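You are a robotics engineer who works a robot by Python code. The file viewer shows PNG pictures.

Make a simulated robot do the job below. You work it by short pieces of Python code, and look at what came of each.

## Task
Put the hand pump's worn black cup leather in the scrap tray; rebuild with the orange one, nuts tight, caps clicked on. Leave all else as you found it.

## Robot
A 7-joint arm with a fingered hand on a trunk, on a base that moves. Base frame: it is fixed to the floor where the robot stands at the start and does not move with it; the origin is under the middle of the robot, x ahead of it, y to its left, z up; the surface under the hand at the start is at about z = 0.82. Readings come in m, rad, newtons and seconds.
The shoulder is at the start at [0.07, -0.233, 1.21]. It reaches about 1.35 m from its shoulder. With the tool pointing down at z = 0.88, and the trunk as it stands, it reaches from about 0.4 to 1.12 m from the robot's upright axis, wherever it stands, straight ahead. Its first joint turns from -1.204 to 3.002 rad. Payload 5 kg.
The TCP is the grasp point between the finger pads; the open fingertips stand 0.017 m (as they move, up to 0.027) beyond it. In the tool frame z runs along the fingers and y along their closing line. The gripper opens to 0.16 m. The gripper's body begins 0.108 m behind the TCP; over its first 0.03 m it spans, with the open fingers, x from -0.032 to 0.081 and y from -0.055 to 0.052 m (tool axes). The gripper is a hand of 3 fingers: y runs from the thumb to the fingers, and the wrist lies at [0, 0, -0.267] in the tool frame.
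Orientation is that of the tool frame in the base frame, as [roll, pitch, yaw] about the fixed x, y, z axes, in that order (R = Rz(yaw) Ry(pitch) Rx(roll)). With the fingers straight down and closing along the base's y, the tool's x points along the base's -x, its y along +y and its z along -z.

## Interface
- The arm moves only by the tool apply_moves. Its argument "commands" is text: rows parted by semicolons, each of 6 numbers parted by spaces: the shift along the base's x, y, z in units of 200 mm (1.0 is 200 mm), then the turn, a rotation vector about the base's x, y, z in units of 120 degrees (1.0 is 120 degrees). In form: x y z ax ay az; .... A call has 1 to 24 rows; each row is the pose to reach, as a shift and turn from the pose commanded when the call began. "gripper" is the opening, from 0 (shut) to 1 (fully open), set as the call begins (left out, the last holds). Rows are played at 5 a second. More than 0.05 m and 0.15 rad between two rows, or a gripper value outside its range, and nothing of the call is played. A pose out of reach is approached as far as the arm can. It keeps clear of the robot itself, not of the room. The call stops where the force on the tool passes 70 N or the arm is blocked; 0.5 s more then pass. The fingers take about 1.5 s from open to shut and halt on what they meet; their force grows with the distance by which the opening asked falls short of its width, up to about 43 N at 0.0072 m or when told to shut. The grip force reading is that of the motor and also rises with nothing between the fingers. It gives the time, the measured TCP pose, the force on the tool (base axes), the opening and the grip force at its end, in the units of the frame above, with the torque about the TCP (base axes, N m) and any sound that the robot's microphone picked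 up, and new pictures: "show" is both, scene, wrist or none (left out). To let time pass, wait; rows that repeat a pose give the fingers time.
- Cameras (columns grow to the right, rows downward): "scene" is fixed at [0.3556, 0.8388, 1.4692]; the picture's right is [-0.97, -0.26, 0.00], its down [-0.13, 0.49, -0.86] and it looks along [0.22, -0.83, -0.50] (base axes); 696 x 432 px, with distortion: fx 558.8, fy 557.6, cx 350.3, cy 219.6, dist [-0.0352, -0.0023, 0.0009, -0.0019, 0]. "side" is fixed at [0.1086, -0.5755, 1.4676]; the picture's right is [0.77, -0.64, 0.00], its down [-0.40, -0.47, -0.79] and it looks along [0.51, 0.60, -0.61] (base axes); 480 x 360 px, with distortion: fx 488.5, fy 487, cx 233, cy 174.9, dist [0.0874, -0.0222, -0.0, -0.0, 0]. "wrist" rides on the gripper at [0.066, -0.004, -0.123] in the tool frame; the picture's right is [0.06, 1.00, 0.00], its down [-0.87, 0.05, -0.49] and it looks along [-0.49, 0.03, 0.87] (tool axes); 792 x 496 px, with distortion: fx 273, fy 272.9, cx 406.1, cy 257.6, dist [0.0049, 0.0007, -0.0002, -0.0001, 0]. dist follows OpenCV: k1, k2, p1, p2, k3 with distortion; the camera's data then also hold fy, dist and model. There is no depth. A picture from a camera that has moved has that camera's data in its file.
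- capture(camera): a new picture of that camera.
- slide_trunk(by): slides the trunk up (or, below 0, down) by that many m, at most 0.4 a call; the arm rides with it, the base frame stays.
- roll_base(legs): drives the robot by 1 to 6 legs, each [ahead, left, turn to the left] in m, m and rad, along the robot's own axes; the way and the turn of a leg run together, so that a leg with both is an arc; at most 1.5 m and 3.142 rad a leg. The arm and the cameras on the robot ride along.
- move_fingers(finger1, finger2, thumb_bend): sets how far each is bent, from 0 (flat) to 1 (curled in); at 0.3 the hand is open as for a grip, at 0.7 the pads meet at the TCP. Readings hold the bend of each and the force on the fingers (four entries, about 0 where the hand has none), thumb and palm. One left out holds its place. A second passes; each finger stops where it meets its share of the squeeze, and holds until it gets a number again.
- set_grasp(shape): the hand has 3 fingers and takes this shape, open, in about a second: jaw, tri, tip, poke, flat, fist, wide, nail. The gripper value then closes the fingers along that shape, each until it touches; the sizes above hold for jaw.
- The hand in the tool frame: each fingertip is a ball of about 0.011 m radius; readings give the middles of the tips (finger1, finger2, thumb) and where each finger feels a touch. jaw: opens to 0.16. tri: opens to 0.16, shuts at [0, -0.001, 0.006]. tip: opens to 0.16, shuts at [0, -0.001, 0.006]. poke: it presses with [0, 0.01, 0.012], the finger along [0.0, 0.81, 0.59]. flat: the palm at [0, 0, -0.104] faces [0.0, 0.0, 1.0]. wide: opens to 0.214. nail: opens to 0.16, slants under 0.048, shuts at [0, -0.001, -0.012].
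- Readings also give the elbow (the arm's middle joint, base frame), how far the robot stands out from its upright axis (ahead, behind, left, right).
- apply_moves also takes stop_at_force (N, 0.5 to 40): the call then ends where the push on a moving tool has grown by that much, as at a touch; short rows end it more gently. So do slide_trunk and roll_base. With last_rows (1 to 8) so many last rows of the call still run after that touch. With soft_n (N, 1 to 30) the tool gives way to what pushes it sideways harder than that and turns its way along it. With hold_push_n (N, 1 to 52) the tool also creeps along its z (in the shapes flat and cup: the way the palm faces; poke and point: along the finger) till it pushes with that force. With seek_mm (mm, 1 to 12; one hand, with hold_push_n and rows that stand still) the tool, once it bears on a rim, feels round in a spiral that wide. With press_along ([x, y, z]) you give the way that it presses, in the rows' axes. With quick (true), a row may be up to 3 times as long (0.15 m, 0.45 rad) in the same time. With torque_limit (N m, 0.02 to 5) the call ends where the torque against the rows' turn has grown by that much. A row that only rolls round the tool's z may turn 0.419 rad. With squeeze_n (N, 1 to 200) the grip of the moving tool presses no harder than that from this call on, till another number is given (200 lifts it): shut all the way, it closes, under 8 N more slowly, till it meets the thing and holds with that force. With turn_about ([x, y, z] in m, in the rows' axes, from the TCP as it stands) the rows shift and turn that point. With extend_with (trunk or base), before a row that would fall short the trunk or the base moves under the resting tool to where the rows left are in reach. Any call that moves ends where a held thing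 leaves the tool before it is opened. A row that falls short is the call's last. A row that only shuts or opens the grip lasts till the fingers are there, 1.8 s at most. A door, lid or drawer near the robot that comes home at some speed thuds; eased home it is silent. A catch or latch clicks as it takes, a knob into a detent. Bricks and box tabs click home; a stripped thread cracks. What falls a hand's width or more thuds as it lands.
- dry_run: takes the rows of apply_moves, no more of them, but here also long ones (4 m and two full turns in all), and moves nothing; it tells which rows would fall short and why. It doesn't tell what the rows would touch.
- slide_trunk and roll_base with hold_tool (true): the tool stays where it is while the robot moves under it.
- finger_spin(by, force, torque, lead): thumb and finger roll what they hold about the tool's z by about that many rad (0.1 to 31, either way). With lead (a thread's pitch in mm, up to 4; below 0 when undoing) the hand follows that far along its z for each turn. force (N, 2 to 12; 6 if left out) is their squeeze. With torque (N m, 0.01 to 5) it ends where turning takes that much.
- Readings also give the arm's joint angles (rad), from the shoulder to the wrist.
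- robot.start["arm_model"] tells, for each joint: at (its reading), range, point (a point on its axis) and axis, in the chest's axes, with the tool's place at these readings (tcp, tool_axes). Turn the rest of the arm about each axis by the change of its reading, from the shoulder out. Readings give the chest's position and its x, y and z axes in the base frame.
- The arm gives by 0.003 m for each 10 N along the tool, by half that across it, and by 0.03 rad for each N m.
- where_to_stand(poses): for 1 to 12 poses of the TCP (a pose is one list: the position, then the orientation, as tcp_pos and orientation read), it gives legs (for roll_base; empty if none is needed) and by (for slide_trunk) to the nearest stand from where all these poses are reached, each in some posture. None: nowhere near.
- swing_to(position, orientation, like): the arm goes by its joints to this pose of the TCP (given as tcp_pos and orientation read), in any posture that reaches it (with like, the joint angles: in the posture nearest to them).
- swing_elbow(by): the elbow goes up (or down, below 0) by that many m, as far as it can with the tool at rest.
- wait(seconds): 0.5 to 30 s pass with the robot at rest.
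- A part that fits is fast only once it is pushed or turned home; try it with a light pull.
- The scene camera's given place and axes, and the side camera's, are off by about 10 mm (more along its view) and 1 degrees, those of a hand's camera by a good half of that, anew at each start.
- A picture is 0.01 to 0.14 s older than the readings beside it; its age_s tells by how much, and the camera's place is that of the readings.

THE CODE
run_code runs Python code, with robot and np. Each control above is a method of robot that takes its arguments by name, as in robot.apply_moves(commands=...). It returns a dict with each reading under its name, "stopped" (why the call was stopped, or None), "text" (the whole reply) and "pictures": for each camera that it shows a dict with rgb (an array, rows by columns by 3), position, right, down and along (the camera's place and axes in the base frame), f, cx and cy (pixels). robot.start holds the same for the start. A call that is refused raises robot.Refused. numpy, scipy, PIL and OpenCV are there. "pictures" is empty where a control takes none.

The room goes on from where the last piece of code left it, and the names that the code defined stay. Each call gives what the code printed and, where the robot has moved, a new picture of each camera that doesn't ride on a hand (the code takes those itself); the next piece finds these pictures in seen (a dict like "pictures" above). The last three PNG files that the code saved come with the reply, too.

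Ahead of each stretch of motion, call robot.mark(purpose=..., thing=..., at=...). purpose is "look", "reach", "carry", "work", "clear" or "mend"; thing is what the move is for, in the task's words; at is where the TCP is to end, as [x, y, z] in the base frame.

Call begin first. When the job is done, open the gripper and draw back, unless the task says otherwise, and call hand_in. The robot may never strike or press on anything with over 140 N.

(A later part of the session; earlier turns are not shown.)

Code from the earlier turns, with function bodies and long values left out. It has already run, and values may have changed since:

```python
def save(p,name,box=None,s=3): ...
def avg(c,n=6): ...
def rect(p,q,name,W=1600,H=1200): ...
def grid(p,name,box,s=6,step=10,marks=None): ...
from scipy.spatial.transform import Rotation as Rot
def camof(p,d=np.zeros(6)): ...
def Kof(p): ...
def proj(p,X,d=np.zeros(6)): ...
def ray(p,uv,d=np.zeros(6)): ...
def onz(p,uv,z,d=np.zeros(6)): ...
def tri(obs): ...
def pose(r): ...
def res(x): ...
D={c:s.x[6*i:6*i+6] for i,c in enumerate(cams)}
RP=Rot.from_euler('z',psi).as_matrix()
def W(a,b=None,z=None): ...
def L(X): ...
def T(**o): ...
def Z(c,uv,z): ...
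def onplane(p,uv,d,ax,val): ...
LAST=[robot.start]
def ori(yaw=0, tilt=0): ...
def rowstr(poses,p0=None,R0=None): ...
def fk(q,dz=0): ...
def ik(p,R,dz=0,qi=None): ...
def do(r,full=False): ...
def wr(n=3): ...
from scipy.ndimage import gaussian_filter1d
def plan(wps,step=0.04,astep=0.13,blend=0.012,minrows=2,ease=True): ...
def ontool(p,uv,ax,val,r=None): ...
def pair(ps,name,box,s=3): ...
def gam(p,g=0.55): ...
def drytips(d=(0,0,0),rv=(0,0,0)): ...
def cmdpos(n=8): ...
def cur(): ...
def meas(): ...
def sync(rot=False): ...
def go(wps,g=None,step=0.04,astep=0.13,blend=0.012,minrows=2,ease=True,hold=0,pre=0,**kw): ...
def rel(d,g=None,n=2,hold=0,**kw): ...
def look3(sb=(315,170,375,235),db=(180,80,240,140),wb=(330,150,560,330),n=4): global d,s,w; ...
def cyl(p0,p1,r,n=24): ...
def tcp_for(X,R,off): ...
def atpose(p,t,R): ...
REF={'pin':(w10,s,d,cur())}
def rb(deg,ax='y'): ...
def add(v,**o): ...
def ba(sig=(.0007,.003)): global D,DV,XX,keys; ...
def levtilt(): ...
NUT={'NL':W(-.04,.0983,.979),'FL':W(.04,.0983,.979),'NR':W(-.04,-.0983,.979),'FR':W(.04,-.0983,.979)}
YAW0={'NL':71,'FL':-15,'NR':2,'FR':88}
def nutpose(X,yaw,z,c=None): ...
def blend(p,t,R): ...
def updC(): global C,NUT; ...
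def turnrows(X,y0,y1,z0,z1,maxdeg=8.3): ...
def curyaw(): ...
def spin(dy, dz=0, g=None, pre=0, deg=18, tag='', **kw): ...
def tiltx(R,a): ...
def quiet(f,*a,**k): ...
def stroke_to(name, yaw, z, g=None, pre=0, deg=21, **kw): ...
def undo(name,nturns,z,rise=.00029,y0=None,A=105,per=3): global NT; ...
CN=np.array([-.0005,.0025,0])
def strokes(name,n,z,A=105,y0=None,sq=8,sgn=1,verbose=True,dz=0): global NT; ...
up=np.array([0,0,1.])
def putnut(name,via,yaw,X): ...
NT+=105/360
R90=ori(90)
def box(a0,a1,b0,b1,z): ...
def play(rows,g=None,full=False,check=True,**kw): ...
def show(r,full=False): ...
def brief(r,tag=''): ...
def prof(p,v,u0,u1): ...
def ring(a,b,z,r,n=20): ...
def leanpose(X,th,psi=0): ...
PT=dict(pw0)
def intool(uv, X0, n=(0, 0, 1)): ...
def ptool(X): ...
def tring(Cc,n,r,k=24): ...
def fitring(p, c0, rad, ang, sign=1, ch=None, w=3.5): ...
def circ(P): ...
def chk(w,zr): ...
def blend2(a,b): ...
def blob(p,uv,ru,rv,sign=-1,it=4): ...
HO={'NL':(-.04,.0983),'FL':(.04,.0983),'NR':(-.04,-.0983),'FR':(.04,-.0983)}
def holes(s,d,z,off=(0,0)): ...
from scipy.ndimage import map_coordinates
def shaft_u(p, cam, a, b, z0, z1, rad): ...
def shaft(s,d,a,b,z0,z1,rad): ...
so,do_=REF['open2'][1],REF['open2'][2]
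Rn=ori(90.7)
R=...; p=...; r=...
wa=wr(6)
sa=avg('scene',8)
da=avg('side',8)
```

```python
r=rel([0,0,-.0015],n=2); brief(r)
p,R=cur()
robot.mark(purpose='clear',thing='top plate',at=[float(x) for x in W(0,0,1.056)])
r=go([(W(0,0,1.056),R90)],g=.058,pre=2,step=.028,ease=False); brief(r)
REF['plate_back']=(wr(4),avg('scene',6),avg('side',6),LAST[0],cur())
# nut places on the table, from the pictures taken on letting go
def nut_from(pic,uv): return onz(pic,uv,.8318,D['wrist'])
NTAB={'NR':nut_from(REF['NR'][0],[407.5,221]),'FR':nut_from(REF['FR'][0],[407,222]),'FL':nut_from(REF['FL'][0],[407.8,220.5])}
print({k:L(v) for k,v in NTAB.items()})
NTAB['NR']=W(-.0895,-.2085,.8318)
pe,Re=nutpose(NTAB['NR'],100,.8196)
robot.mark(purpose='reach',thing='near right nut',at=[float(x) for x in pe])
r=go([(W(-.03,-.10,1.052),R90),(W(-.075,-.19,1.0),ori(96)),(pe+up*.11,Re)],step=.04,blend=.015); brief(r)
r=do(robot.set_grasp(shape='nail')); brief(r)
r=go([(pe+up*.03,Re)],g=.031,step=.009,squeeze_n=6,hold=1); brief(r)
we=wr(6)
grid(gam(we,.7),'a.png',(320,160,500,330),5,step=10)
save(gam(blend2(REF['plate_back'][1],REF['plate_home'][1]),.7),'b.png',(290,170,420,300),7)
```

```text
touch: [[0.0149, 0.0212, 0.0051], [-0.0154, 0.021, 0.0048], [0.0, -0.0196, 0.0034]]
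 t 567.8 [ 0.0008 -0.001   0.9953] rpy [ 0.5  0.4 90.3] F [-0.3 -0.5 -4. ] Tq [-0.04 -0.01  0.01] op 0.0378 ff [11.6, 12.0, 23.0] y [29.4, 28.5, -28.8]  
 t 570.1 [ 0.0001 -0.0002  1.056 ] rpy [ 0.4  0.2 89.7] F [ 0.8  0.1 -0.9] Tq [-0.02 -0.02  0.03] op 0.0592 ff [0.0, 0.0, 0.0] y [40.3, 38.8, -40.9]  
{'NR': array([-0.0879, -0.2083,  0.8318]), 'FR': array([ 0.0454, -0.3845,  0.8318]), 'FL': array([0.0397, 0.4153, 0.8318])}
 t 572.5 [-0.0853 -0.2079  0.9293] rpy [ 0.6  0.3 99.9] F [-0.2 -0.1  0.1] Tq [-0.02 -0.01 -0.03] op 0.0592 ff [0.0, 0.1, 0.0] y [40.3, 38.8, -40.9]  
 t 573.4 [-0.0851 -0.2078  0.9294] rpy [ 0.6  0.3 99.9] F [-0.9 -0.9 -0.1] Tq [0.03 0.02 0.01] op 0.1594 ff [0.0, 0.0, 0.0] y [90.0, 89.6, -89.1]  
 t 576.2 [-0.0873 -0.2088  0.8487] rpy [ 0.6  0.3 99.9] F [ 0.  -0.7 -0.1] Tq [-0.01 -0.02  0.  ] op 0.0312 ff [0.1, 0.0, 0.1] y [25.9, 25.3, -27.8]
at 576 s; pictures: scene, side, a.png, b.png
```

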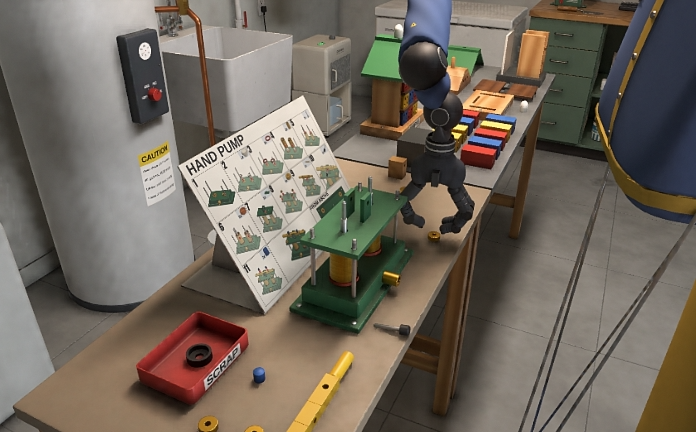

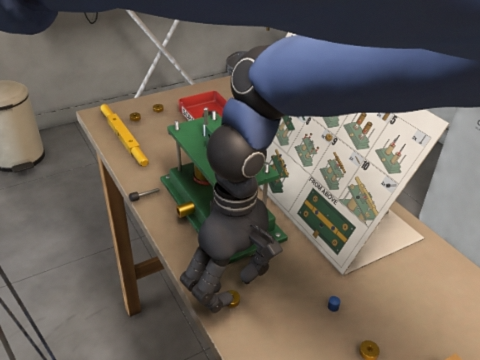

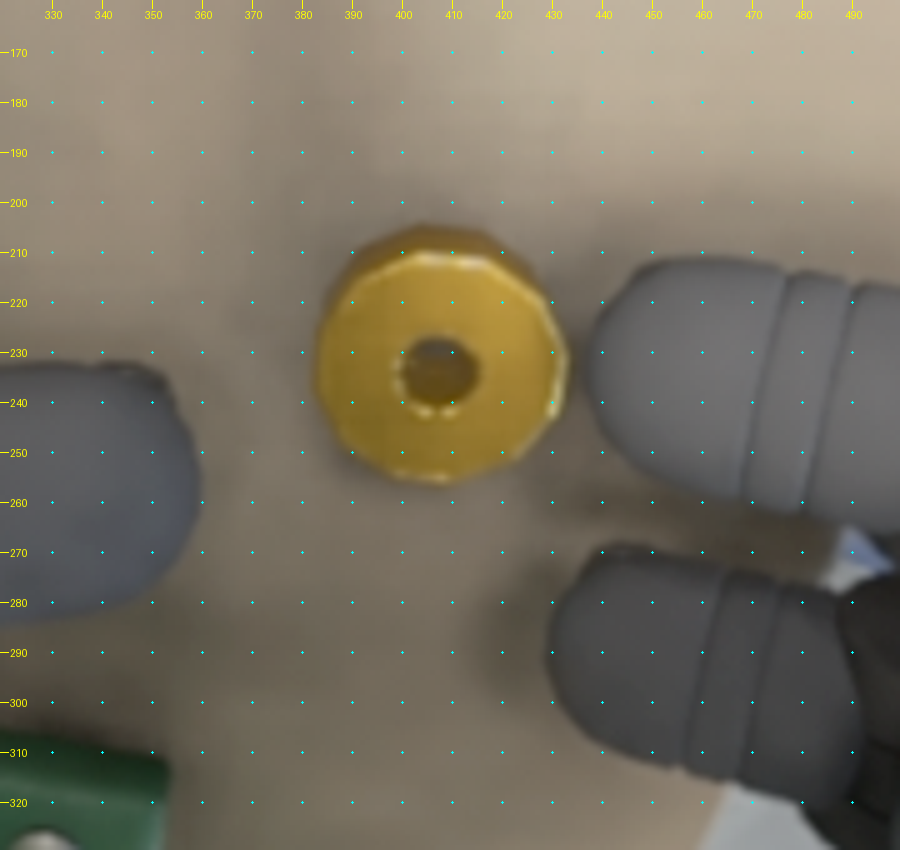

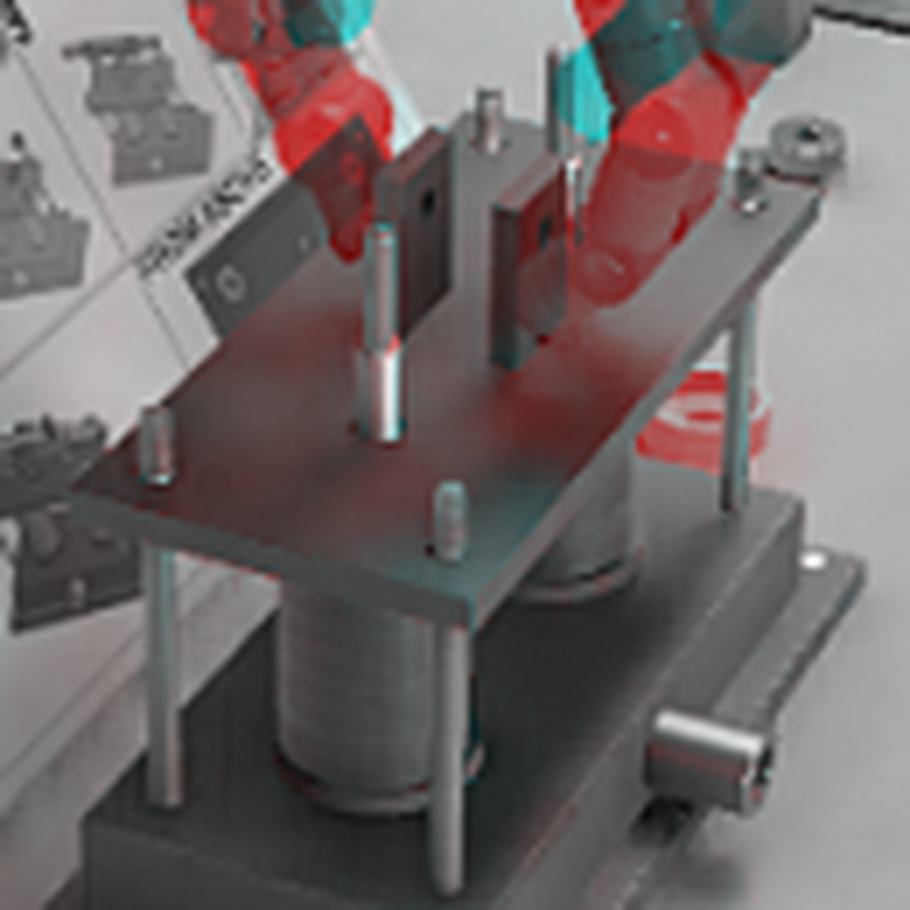

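```python
def nutfit(w,ztool,guess=(-.0005,.003),ang=np.r_[-10:191:10]):
    c=np.array([guess[0],guess[1],ztool])
    for it in range(3):
        M=ptool(tring(c,[0,0,1],.0135));e=fitring(w,M.mean(0),(M.max(0)-M.min(0))/2,ang,-1,ch=[1,.3,-1.3],w=7 if it==0 else 3.5)
        x,rad,sd=circ(intool(e,ztool));c[:2]=x
    return c,rad,sd,e
def picknut(name,yaw):
    p,R=cur();w=wr(5);c,rad,sd,e=nutfit(w,p[2]-.8318);print('nut in tool',c,round(rad,4),round(sd,5))
    assert abs(rad-.0135)<.0012 and sd<.0005 and np.hypot(c[0],c[1]-.003)<.006
    X=p+R@c;pe,Re=nutpose(X,yaw,.8196)
    r=go([(pe+up*.015,Re),(pe+up*.005,Re)],step=.012,blend=0); brief(r)
    r=go([(pe-up*.002,Re)],step=.0025,ease=False,stop_at_force=2.5); brief(r)
    w0=wr(4)
    r=rel([0,0,0],g=.010,n=5,squeeze_n=6); brief(r)
    w1=wr(4)
    return w0,w1
w0,w1=picknut('NR',100)
robot.mark(purpose='carry',thing='near right nut',at=[float(x) for x in nutpose(NUT['NR'],107,.971)[0]])
r=rel([0,0,.016],n=2,hold=1); brief(r)
w2=wr(5)
pair([gam(w0,.7),gam(w1,.7),gam(w2,.7)],'a.png',(355,205,460,315),5)
```

```text
nut in tool [-0.0009  0.0022  0.0178] 0.0139 0.00022
 t 577.3 [-0.0849 -0.2096  0.8243] rpy [ 0.6  0.4 99.8] F [-0.2 -0.7  1. ] Tq [0.02 0.02 0.  ] op 0.0316 ff [0.1, 0.0, 0.0] y [25.9, 26.0, -27.8]  
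    touch: [-, -, [0.0002, -0.028, -0.001]]
    stopped in row 3: the force on the tool changed by as much as was asked; the commanded pose now lies on the row's line, as far along as the tool got
    cmd [-0.0856 -0.2079  0.8181]
 t 578.8 [-0.0851 -0.2082  0.8188] rpy [ 0.4  0.2 99.9] F [-0.7  1.2  1.6] Tq [ 0.02 -0.03 -0.01] op 0.0315 ff [0.2, 0.1, 1.1] y [25.9, 26.0, -27.8] stopped in row 3: the force on the tool changed by as much as was asked; the commanded pose now lies on the row's line, as far along as the tool got 
    mean force: [-0.05, 0.01, 0.24]
    touch: [[0.0103, 0.0115, -0.0123], [-0.0077, 0.0134, -0.0116], [-0.001, -0.0102, -0.0137]]
 t 580.5 [-0.0852 -0.2083  0.8186] rpy [ 0.5  0.2 99.9] F [0.7 0.6 0.1] Tq [-0.03  0.04  0.02] op 0.0182 ff [2.6, 1.3, 3.6] y [18.9, 18.9, -19.5]  
    touch: [[0.0102, 0.0119, -0.0117], [-0.0081, 0.0125, -0.0123], [-0.0016, -0.0095, -0.0143]]
 t 581.3 [-0.0846 -0.2091  0.8337] rpy [ 0.4  0.2 99.9] F [-0.8 -0.4 -0.8] Tq [-0.01  0.03  0.03] op 0.0176 ff [2.7, 2.1, 4.2] y [18.9, 17.5, -19.5]
at 581 s; pictures: scene, side, a.png
```

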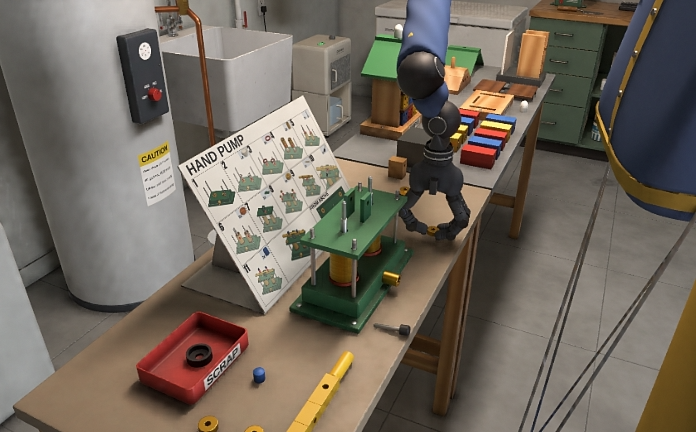

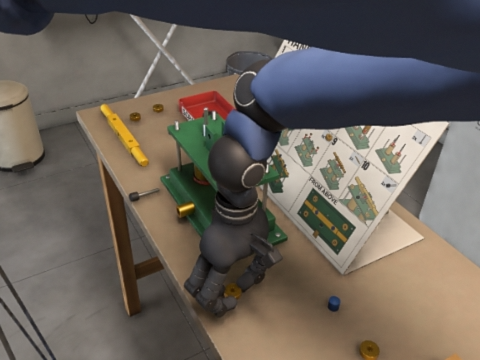

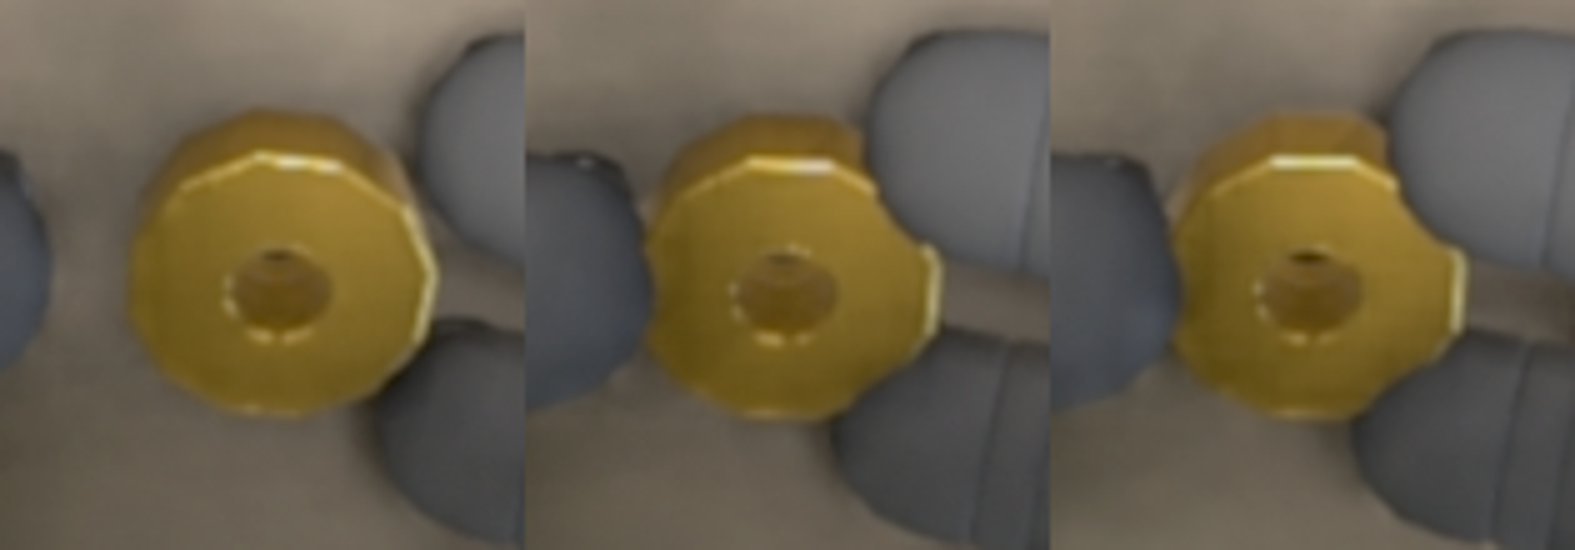

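```python
NH=intool([406.8,263.6],-.0132);print(NH)
STUD={k:W(a+.0003,b+.0005,.9825) for k,(a,b) in HO.items()}
pe,Re=nutpose(STUD['NR'],107,1.017,c=np.r_[NH[:2],0])
r=go([(W(-.083,-.205,.93),ori(102)),(W(-.065,-.165,1.022),ori(106)),(pe+up*.008+RP@np.array([-.004,-.012,0]),Re),(pe,Re)],step=.028,blend=.014,hold=2); brief(r)
wh=wr(6)
save(gam(wh,.7),'a.png',None,1.6)
grid(gam(wh,.7),'b.png',(365,195,450,300),9,step=5,marks=proj(wh,ring(*L(STUD['NR']),.004,12),D['wrist']))
```

```text
[-0.0011  0.002  -0.0132]
    mean force: [0.1, -0.09, -0.18]
    touch: [[0.0104, 0.0126, -0.0121], [-0.0076, 0.0126, -0.0124], [-0.0007, -0.0093, -0.0134]]
 t 584.1 [-0.0384 -0.1001  1.018 ] rpy [  0.1   0.3 107. ] F [-1.   0.4 -0.3] Tq [-0.02  0.02 -0.03] op 0.0174 ff [2.9, 1.5, 3.6] y [18.9, 18.6, -19.5]
at 584 s; pictures: scene, side, a.png, b.png
```

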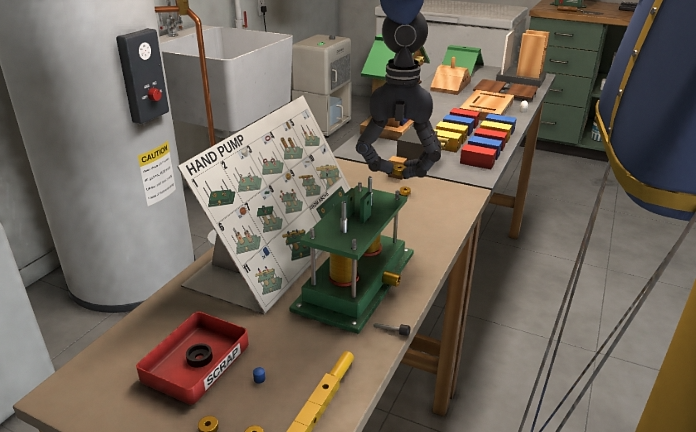

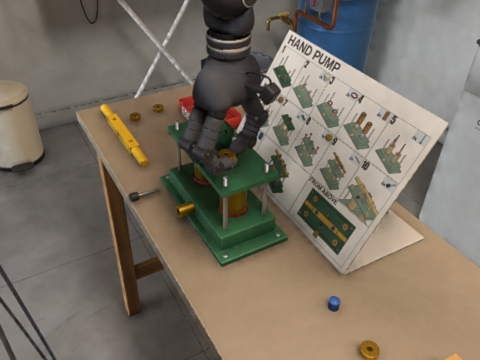

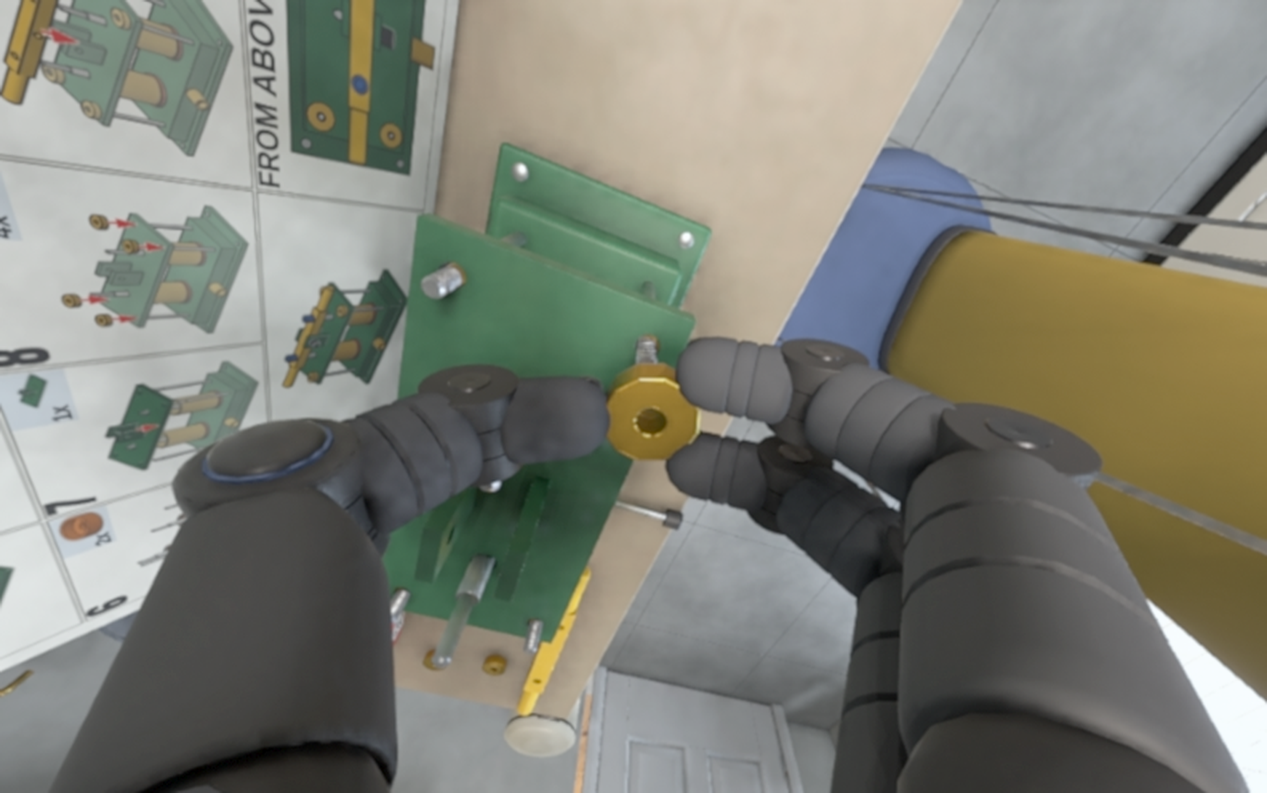

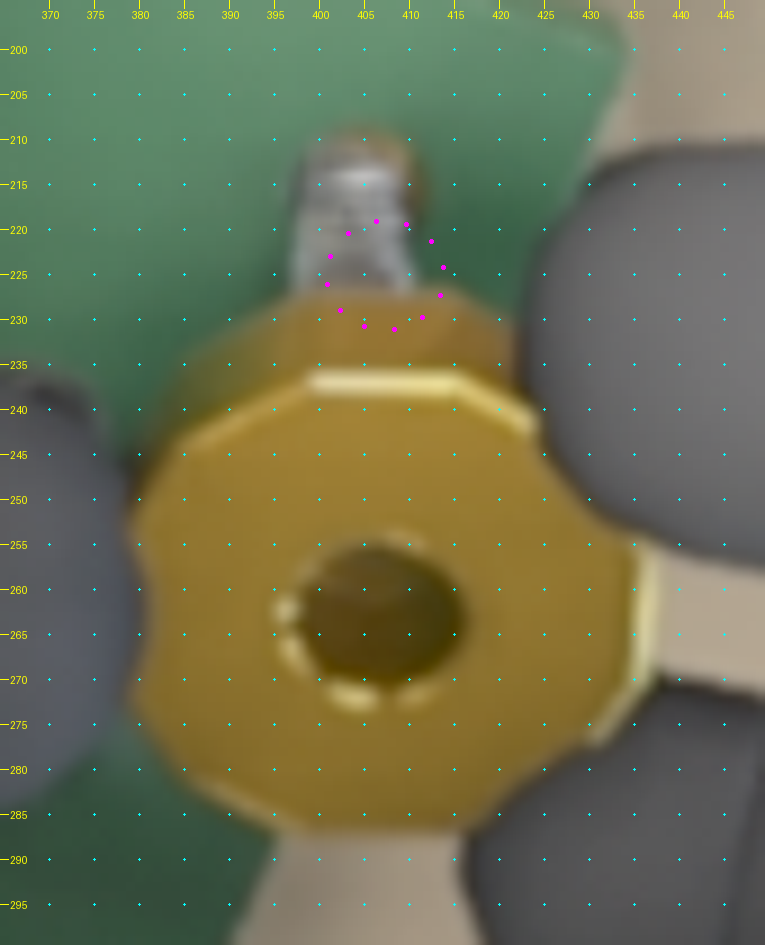

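```python
from scipy.optimize import least_squares
def camw(p,R):
    q=dict(PT);q['position']=p+R@PT['position']
    for k in ('right','down','along'): q[k]=R@PT[k]
    return q
def posex(x,p,R): return p+RP@x[:3]*1e-3,Rot.from_euler('z',x[3],degrees=True).as_matrix()@R
def platefit(w,p,R,name=None,near=None):
    im=w['rgb'].astype(float);lum=im.mean(2);grn=(im[:,:,1]-(im[:,:,0]+im[:,:,2])/2)/(lum+10)
    ca,cb,_=L(camw(p,R)['position']);A,B=.054,.114;S=[]
    for s in (-1,1):
        z=.959 if s*ca>A else .967
        S+=[((s*A,b,z),(0,1,0),(s,0,0)) for b in np.arange(-B+.004,B-.003,.003)]
        z=.959 if s*cb>B else .967
        S+=[((a,s*B,z),(1,0,0),(0,s,0)) for a in np.arange(-A+.003,A-.002,.002)]
    if near is not None: S=[s for s in S if abs(s[0][1]-near)<.15]
    X=np.array([W(*s[0]) for s in S]);T=np.array([RP@s[1] for s in S]);O=np.array([RP@s[2] for s in S]);x=np.zeros(4)
    for it,wd in enumerate((6,3,2)):
        q=camw(*posex(x,p,R));uv=proj(q,X,D['wrist']);t=proj(q,X+T*1e-3,D['wrist'])-uv;o=proj(q,X+O*1e-3,D['wrist'])-uv
        n=np.c_[-t[:,1],t[:,0]];n/=np.linalg.norm(n,axis=1)[:,None];n*=np.sign((n*o).sum(1))[:,None]
        keep=[];E=[];rr=np.arange(-wd-3,wd+3.01,.1)
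        for i in range(len(X)):
            if not(12<uv[i,0]<780 and 12<uv[i,1]<484): continue
            pts=uv[i]+np.outer(rr,n[i]);v=map_coordinates(lum,[pts[:,1],pts[:,0]],order=1);g=map_coordinates(grn,[pts[:,1],pts[:,0]],order=1)
            gr=np.gradient(gaussian_filter1d(v,7));j=np.argmax(gr[30:-30])+30
            if g[j-30]>.13 and g[j+30]<.04 and v[j+25]>v[j-25]+12 and 30<j<len(rr)-31: keep.append(i);E.append(pts[j])
        E=np.array(E);nk=n[keep];Xk=X[keep]
        f=lambda x: np.r_[((proj(camw(*posex(x,p,R)),Xk,D['wrist'])-E)*nk).sum(1),x[:3]*.1,x[3]*.5]
        s_=least_squares(f,x,loss='soft_l1',f_scale=.3);x=s_.x
    cov=np.linalg.inv(s_.jac.T@s_.jac);res=f(x)[:-4]
    print('platefit',x.round(2),'n',len(E),'rms %.2f'%np.sqrt(np.mean(np.minimum(res**2,1))),'sd',(np.sqrt(np.diag(cov))*.4).round(2))
    if name: grid(gam(w,.7),name,(150,60,660,440),2,step=50,marks=E)
    return posex(x,p,R)
p,R=cur();pf,Rf=platefit(wh,p,R,'a.png',near=-.114)
q=camw(pf,Rf)
Ms=np.r_[ring(-.04,-.0983,.9825,.004,12),ring(-.04,-.0983,.967,.004,12),ring(.04,-.0983,.9825,.004,12),ring(.04,-.0983,.967,.004,12)]
grid(gam(wh,.7),'b.png',(385,195,425,240),18,step=5,marks=proj(q,Ms,D['wrist']))
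grid(gam(wh,.7),'c.png',(255,155,300,195),18,step=5,marks=proj(q,Ms,D['wrist']))
```

```text
platefit [-0.81 -1.21 -2.19  0.46] n 57 rms 0.29 sd [0.14 0.13 0.25 0.1 ]
at 584 s; pictures: a.png, b.png, c.png
```

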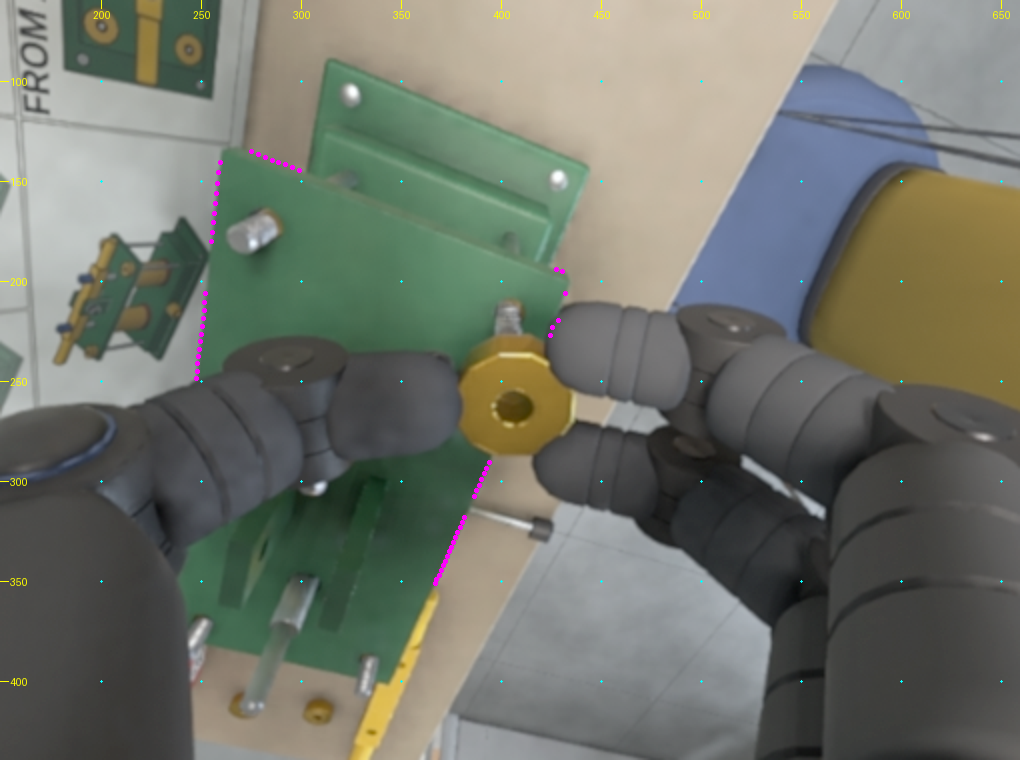

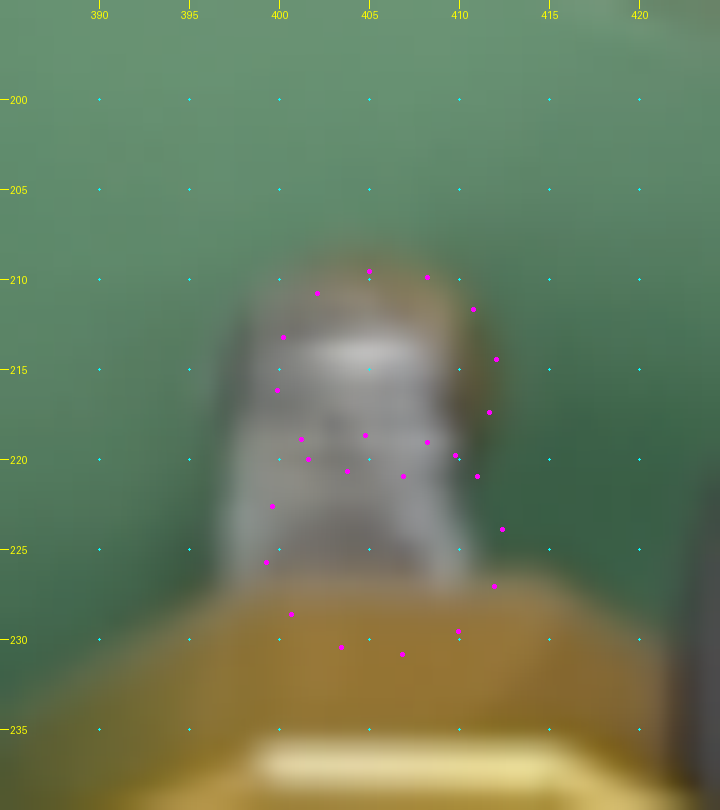

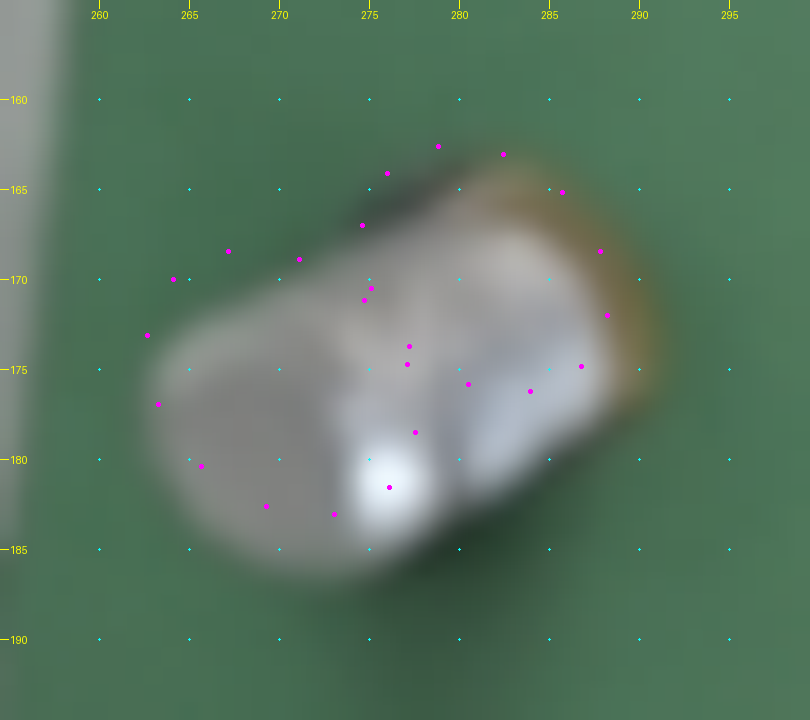

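```python
print('FR top',L(onz(q,[269.8,179.2],.9825,D['wrist'])),'FR base',L(onz(q,[281.3,173.3],.967,D['wrist'])))
print('NR base',L(onz(q,[403.3,218.0],.967,D['wrist'])),'NR top',L(onz(q,[403.7,228],.9825,D['wrist'])))
SP={'NR':np.array([-.0390,-.0961])}
NH=intool([406.5,263.4],-.0132)
def nut_err(name,w,near,img=None):
    p,R=cur();pf,Rf=platefit(w,p,R,img,near=near)
    X=pf+Rf@np.array([NH[0],NH[1],-.0017]);e=SP[name]-L(X)[:2]
    print('nut bottom at',L(X),'to go',(e*1e3).round(2));return e,L(X)[2]
e,z=nut_err('NR',wh,-.114)
```

```text
FR top [ 0.04   -0.0964  0.9825] FR base [ 0.0398 -0.096   0.967 ]
NR base [-0.039  -0.0959  0.967 ] NR top [-0.0395 -0.0959  0.9825]
platefit [-0.81 -1.21 -2.19  0.46] n 57 rms 0.29 sd [0.14 0.13 0.25 0.1 ]
nut bottom at [-0.0404 -0.0991  1.0165] to go [1.35 2.98]
at 584 s; pictures: none, as the robot has not moved
```

```python
SP['NR']=np.array([-.0392,-.0960])
p,R=cur();pn=p+RP@np.array([.0010,.0025,0]);pn[2]=.9845
r=go([(pn+up*.014,R),(pn,R)],step=.009,blend=0,hold=1); brief(r)
wl=wr(6)
e,z=nut_err('NR',wl,-.114,'a.png')
pair([gam(wh,.7),gam(wl,.7)],'b.png',(365,195,450,300),7)
```

```text
touch: [[0.0103, 0.0117, -0.0125], [-0.0073, 0.0132, -0.0118], [-0.0009, -0.0103, -0.0117]]
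 t 585.6 [-0.0351 -0.097   0.9841] rpy [  0.2   0.3 107. ] F [-0.8  0.6 -0.6] Tq [ 0.01 -0.01 -0.02] op 0.0174 ff [2.7, 1.5, 3.5] y [18.9, 18.6, -19.5]  
platefit [ 0.14 -1.   -0.62  0.28] n 50 rms 0.14 sd [0.1  0.11 0.18 0.08]
nut bottom at [-0.0384 -0.0964  0.9856] to go [-0.81  0.36]
at 586 s; pictures: scene, side, a.png, b.png
```

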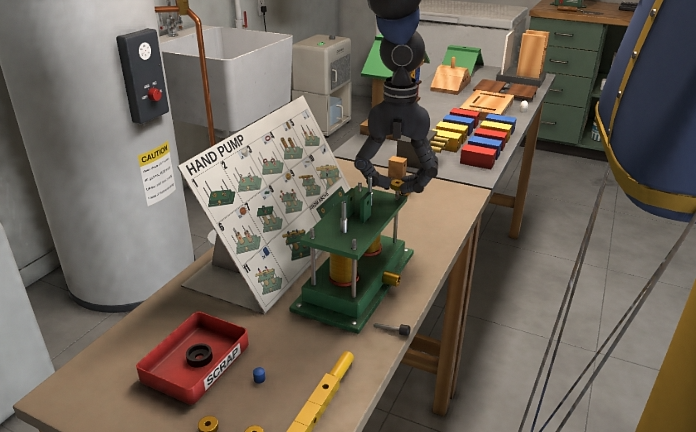

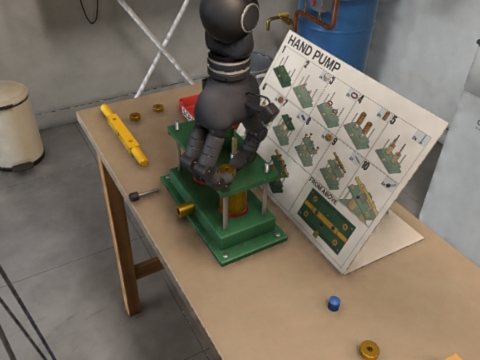

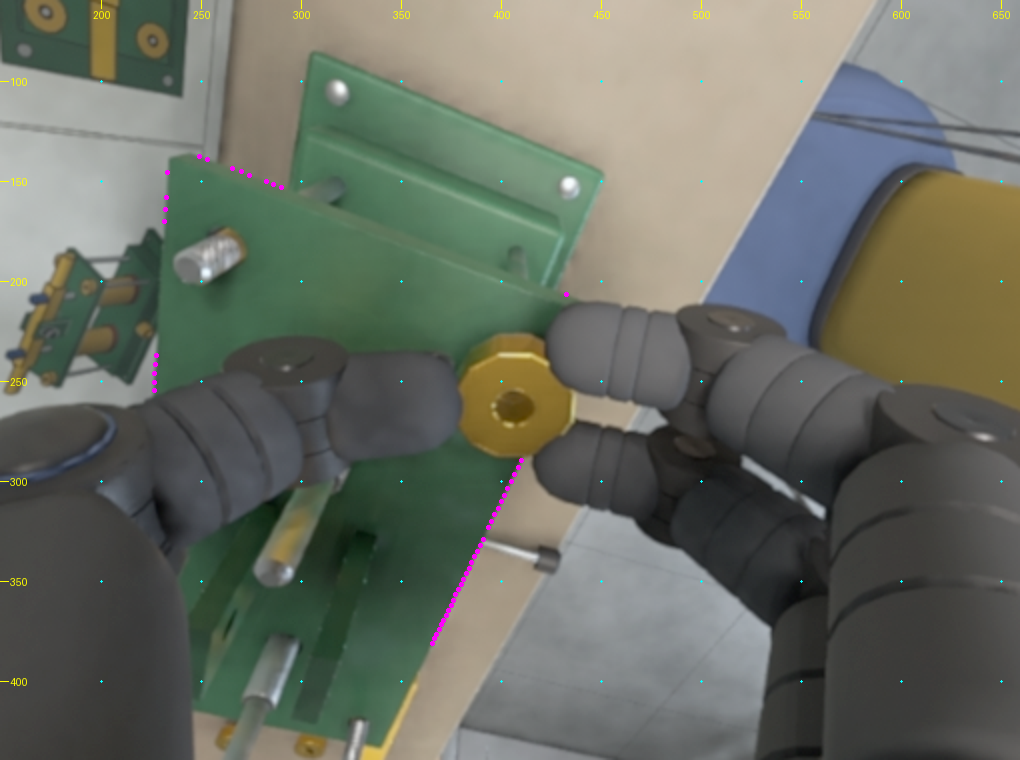

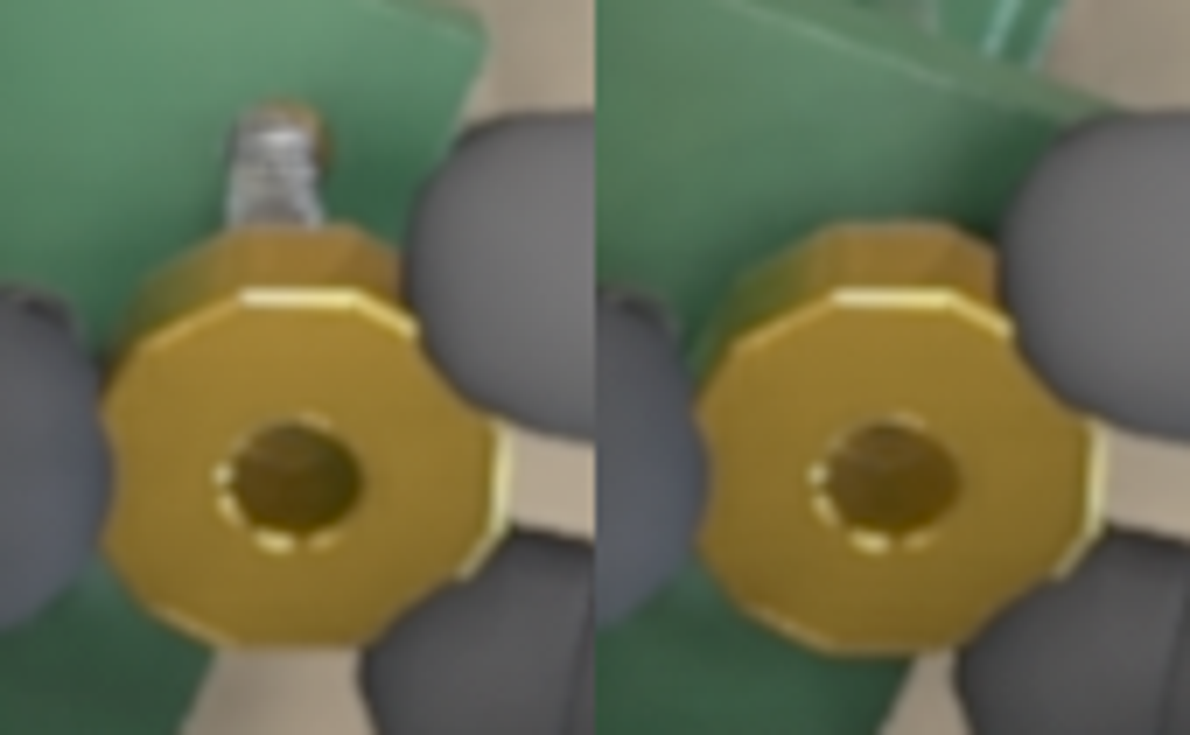

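```python
p,R=cur();pn=p+RP@np.array([-.0009,.0004,0])
r=go([(pn-up*.0015,R),(np.r_[pn[:2],.9680],R)],step=.002,blend=0,ease=False,stop_at_force=2); brief(r)
wl2=wr(6)
e,z=nut_err('NR',wl2,-.114)
pair([gam(wl,.7),gam(wl2,.7)],'b.png',(365,195,450,300),7)
```

```text
touch: [[0.009, 0.0119, -0.0118], [-0.0075, 0.0128, -0.0116], [-0.0016, -0.0104, -0.0133]]
    stopped in row 9: the force on the tool changed by as much as was asked; the commanded pose now lies on the row's line, as far along as the tool got
    cmd [-0.0374 -0.0953  0.9689]
 t 588.2 [-0.0365 -0.0961  0.9686] rpy [  0.2   0.3 107. ] F [-0.4  2.6 -1.3] Tq [-0.04 -0.02  0.02] op 0.0167 ff [2.2, 2.2, 3.5] y [18.9, 18.6, -19.5] stopped in row 9: the force on the tool changed by as much as was asked; the commanded pose now lies on the row's line, as far along as the tool got 
platefit [-0.38 -0.03 -0.67  0.12] n 48 rms 0.09 sd [0.08 0.11 0.17 0.09]
nut bottom at [-0.0399 -0.0949  0.9699] to go [ 0.71 -1.08]
at 588 s; pictures: scene, side, b.png
```

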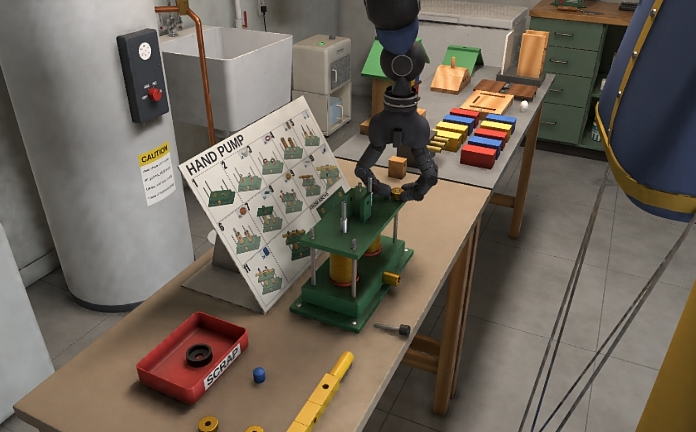

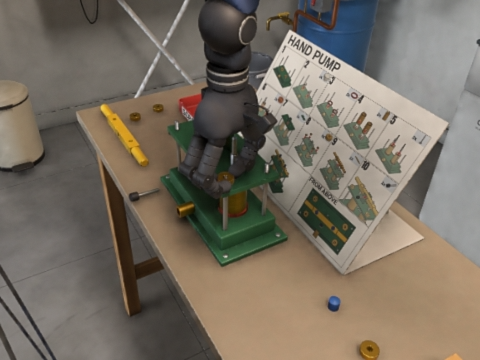

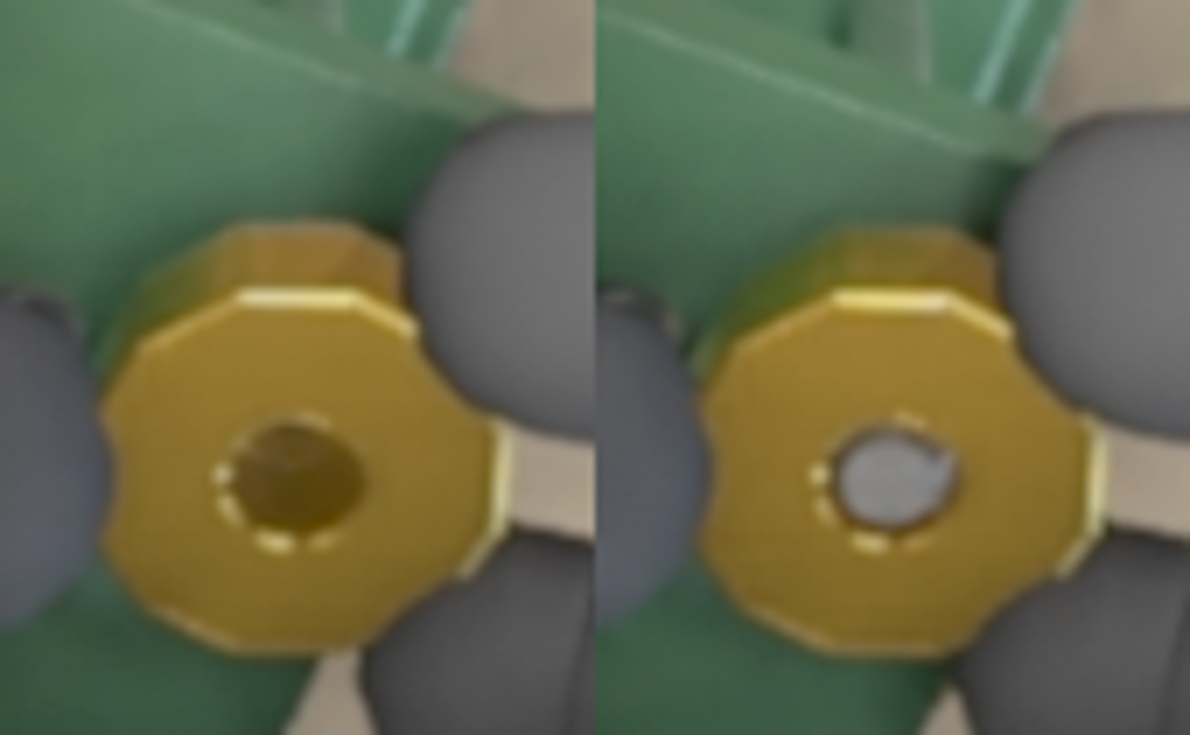

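```python
CN[1]=.0026
p,R=cur();NUT['NR']=p+R@np.array(CN)+RP@np.array([0,.0006,0]);print(L(NUT['NR']))
robot.mark(purpose='work',thing='near right nut',at=[float(x) for x in nutpose(NUT['NR'],2,.9675)[0]])
def tstroke(name,z,sq=8,back=True,A=105,deg=21,pre=2,**kw):
    global NT
    y0=YAW0[name]
    if back:
        r=stroke_to(name,y0+A,z,g=0.029,pre=1)
        if r['stopped'] or np.linalg.norm(r['force'])>7: brief(r,'back!');return None
        WS.append(wr(3))
        r=stroke_to(name,y0,z,g=0.012,pre=pre,squeeze_n=sq,deg=deg,**kw)
    else: r=stroke_to(name,y0,z,deg=deg,**kw)
    NT+=(y0+A-curyaw())/360;brief(r,'%.2f'%NT);return r
NT=0;WS=[wl2]
r=tstroke('NR',.9683,back=False,deg=15)
for i in range(2):
    if r is None or r['stopped'] or np.linalg.norm(r['force'])>10: break
    r=tstroke('NR',.9680)
we=wr(5)
pair([gam(x,.7) for x in WS+[we]],'a.png',(365,215,450,300),4.5)
```

```text
[-0.0401 -0.095   0.9689]
0.29 t 589.9 [-0.0404 -0.0997  0.9685] rpy [0.3 0.3 1.7] F [-0.  -2.5 -0.5] Tq [ 0.05 -0.    0.03] op 0.0167 ff [2.6, 1.2, 5.2] y [18.0, 18.6, -20.2]  
0.58 t 595.1 [-0.0414 -0.0982  0.9687] rpy [0.7 0.3 1.7] F [ 0.3 -3.5  0.2] Tq [-0.01 -0.    0.07] op 0.017 ff [3.1, 2.0, 6.7] y [18.2, 18.4, -20.9]  
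0.88 t 600.3 [-0.0394 -0.0978  0.9682] rpy [0.1 0.2 1.3] F [ 1.3 -5.4 -0.5] Tq [0.03 0.07 0.01] op 0.0166 ff [3.0, 1.8, 7.7] y [17.7, 17.3, -21.4]
at 600 s; pictures: scene, side, a.png
```

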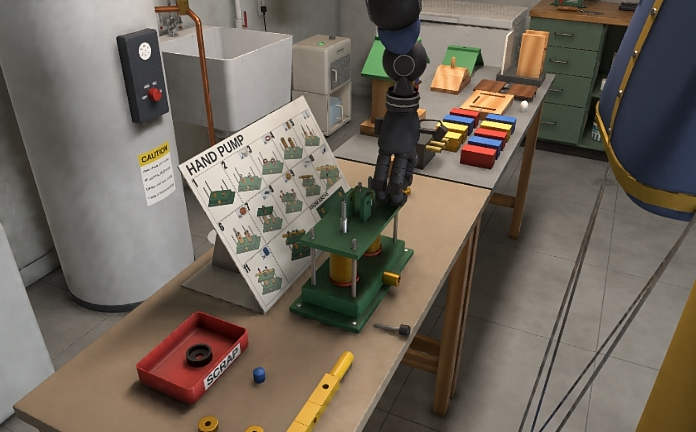

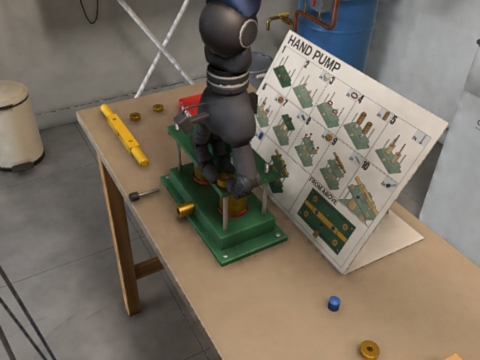

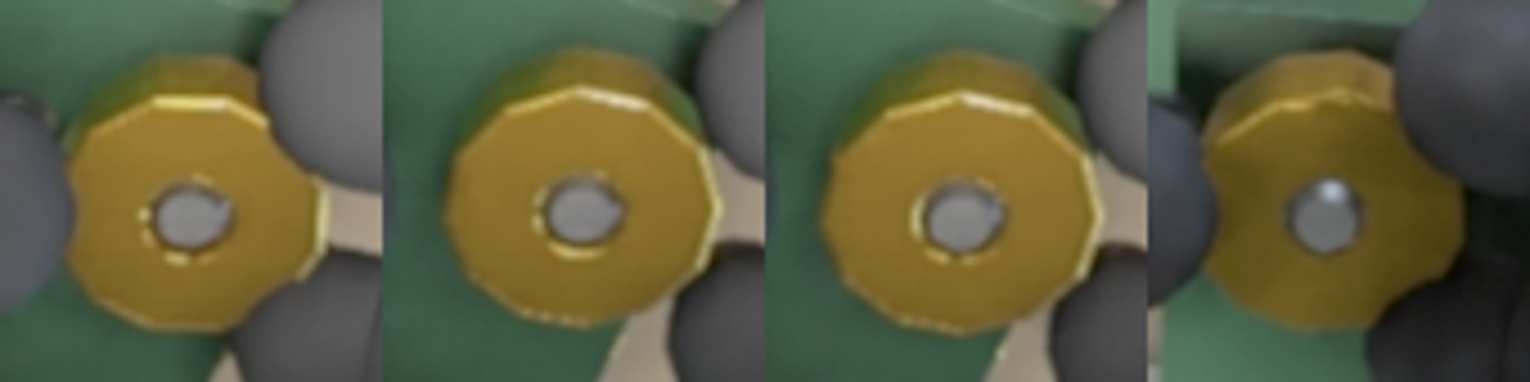

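```python
NUT['NR']=NUT['NR']+RP@np.array([0.0001,-.0008,0])
for i in range(7):
    r=tstroke('NR',.9677)
    if r is None or r['stopped'] or np.linalg.norm(r['force'])>10 or abs(r['ft_torque'][2])>.12: break
we=wr(5)
pair([gam(x,.7) for x in WS[2::2]+[we]],'a.png',(365,215,450,300),3.6)
```

```text
1.17 t 606.6 [-0.0405 -0.0976  0.9686] rpy [0.4 0.2 1.9] F [-1.1 -2.9 -0.1] Tq [ 0.   -0.01  0.02] op 0.0166 ff [3.3, 2.8, 7.6] y [17.1, 16.8, -20.8]  
1.46 t 611.7 [-0.0404 -0.0985  0.9671] rpy [0.5 0.4 1.7] F [ 1.  -2.4  1.1] Tq [0.03 0.02 0.01] op 0.0162 ff [2.9, 2.6, 6.7] y [18.2, 18.0, -20.4]  
1.75 t 617.0 [-0.0397 -0.0991  0.9668] rpy [0.4 0.5 1.7] F [-3.1 -0.9  0.6] Tq [ 0.05 -0.03  0.06] op 0.0167 ff [5.5, 2.1, 6.8] y [18.5, 17.8, -19.8]  
2.04 t 622.4 [-0.0406 -0.0996  0.9661] rpy [0.5 0.4 1.9] F [-2.9  0.2  1. ] Tq [-0.05 -0.06  0.04] op 0.0164 ff [5.1, 2.3, 5.7] y [18.8, 17.8, -20.2]  
2.33 t 627.7 [-0.0403 -0.0997  0.9667] rpy [0.5 0.3 1.7] F [-3.   0.   0.5] Tq [-0.01 -0.05  0.04] op 0.0162 ff [4.7, 2.8, 4.7] y [18.3, 17.7, -20.1]  
2.62 t 633.0 [-0.0407 -0.0983  0.9685] rpy [0.1 0.3 1.8] F [-4.2 -0.8 -3.9] Tq [-0.15  0.01  0.01] op 0.0163 ff [6.8, 4.9, 3.3] y [18.0, 17.5, -20.5]  
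2.92 t 638.2 [-0.0406 -0.0993  0.9671] rpy [0.  0.5 1.8] F [-2.9 -2.4  1. ] Tq [-0.03  0.    0.04] op 0.0167 ff [4.3, 1.4, 5.8] y [17.6, 18.8, -19.6]
at 638 s; pictures: scene, side, a.png
```

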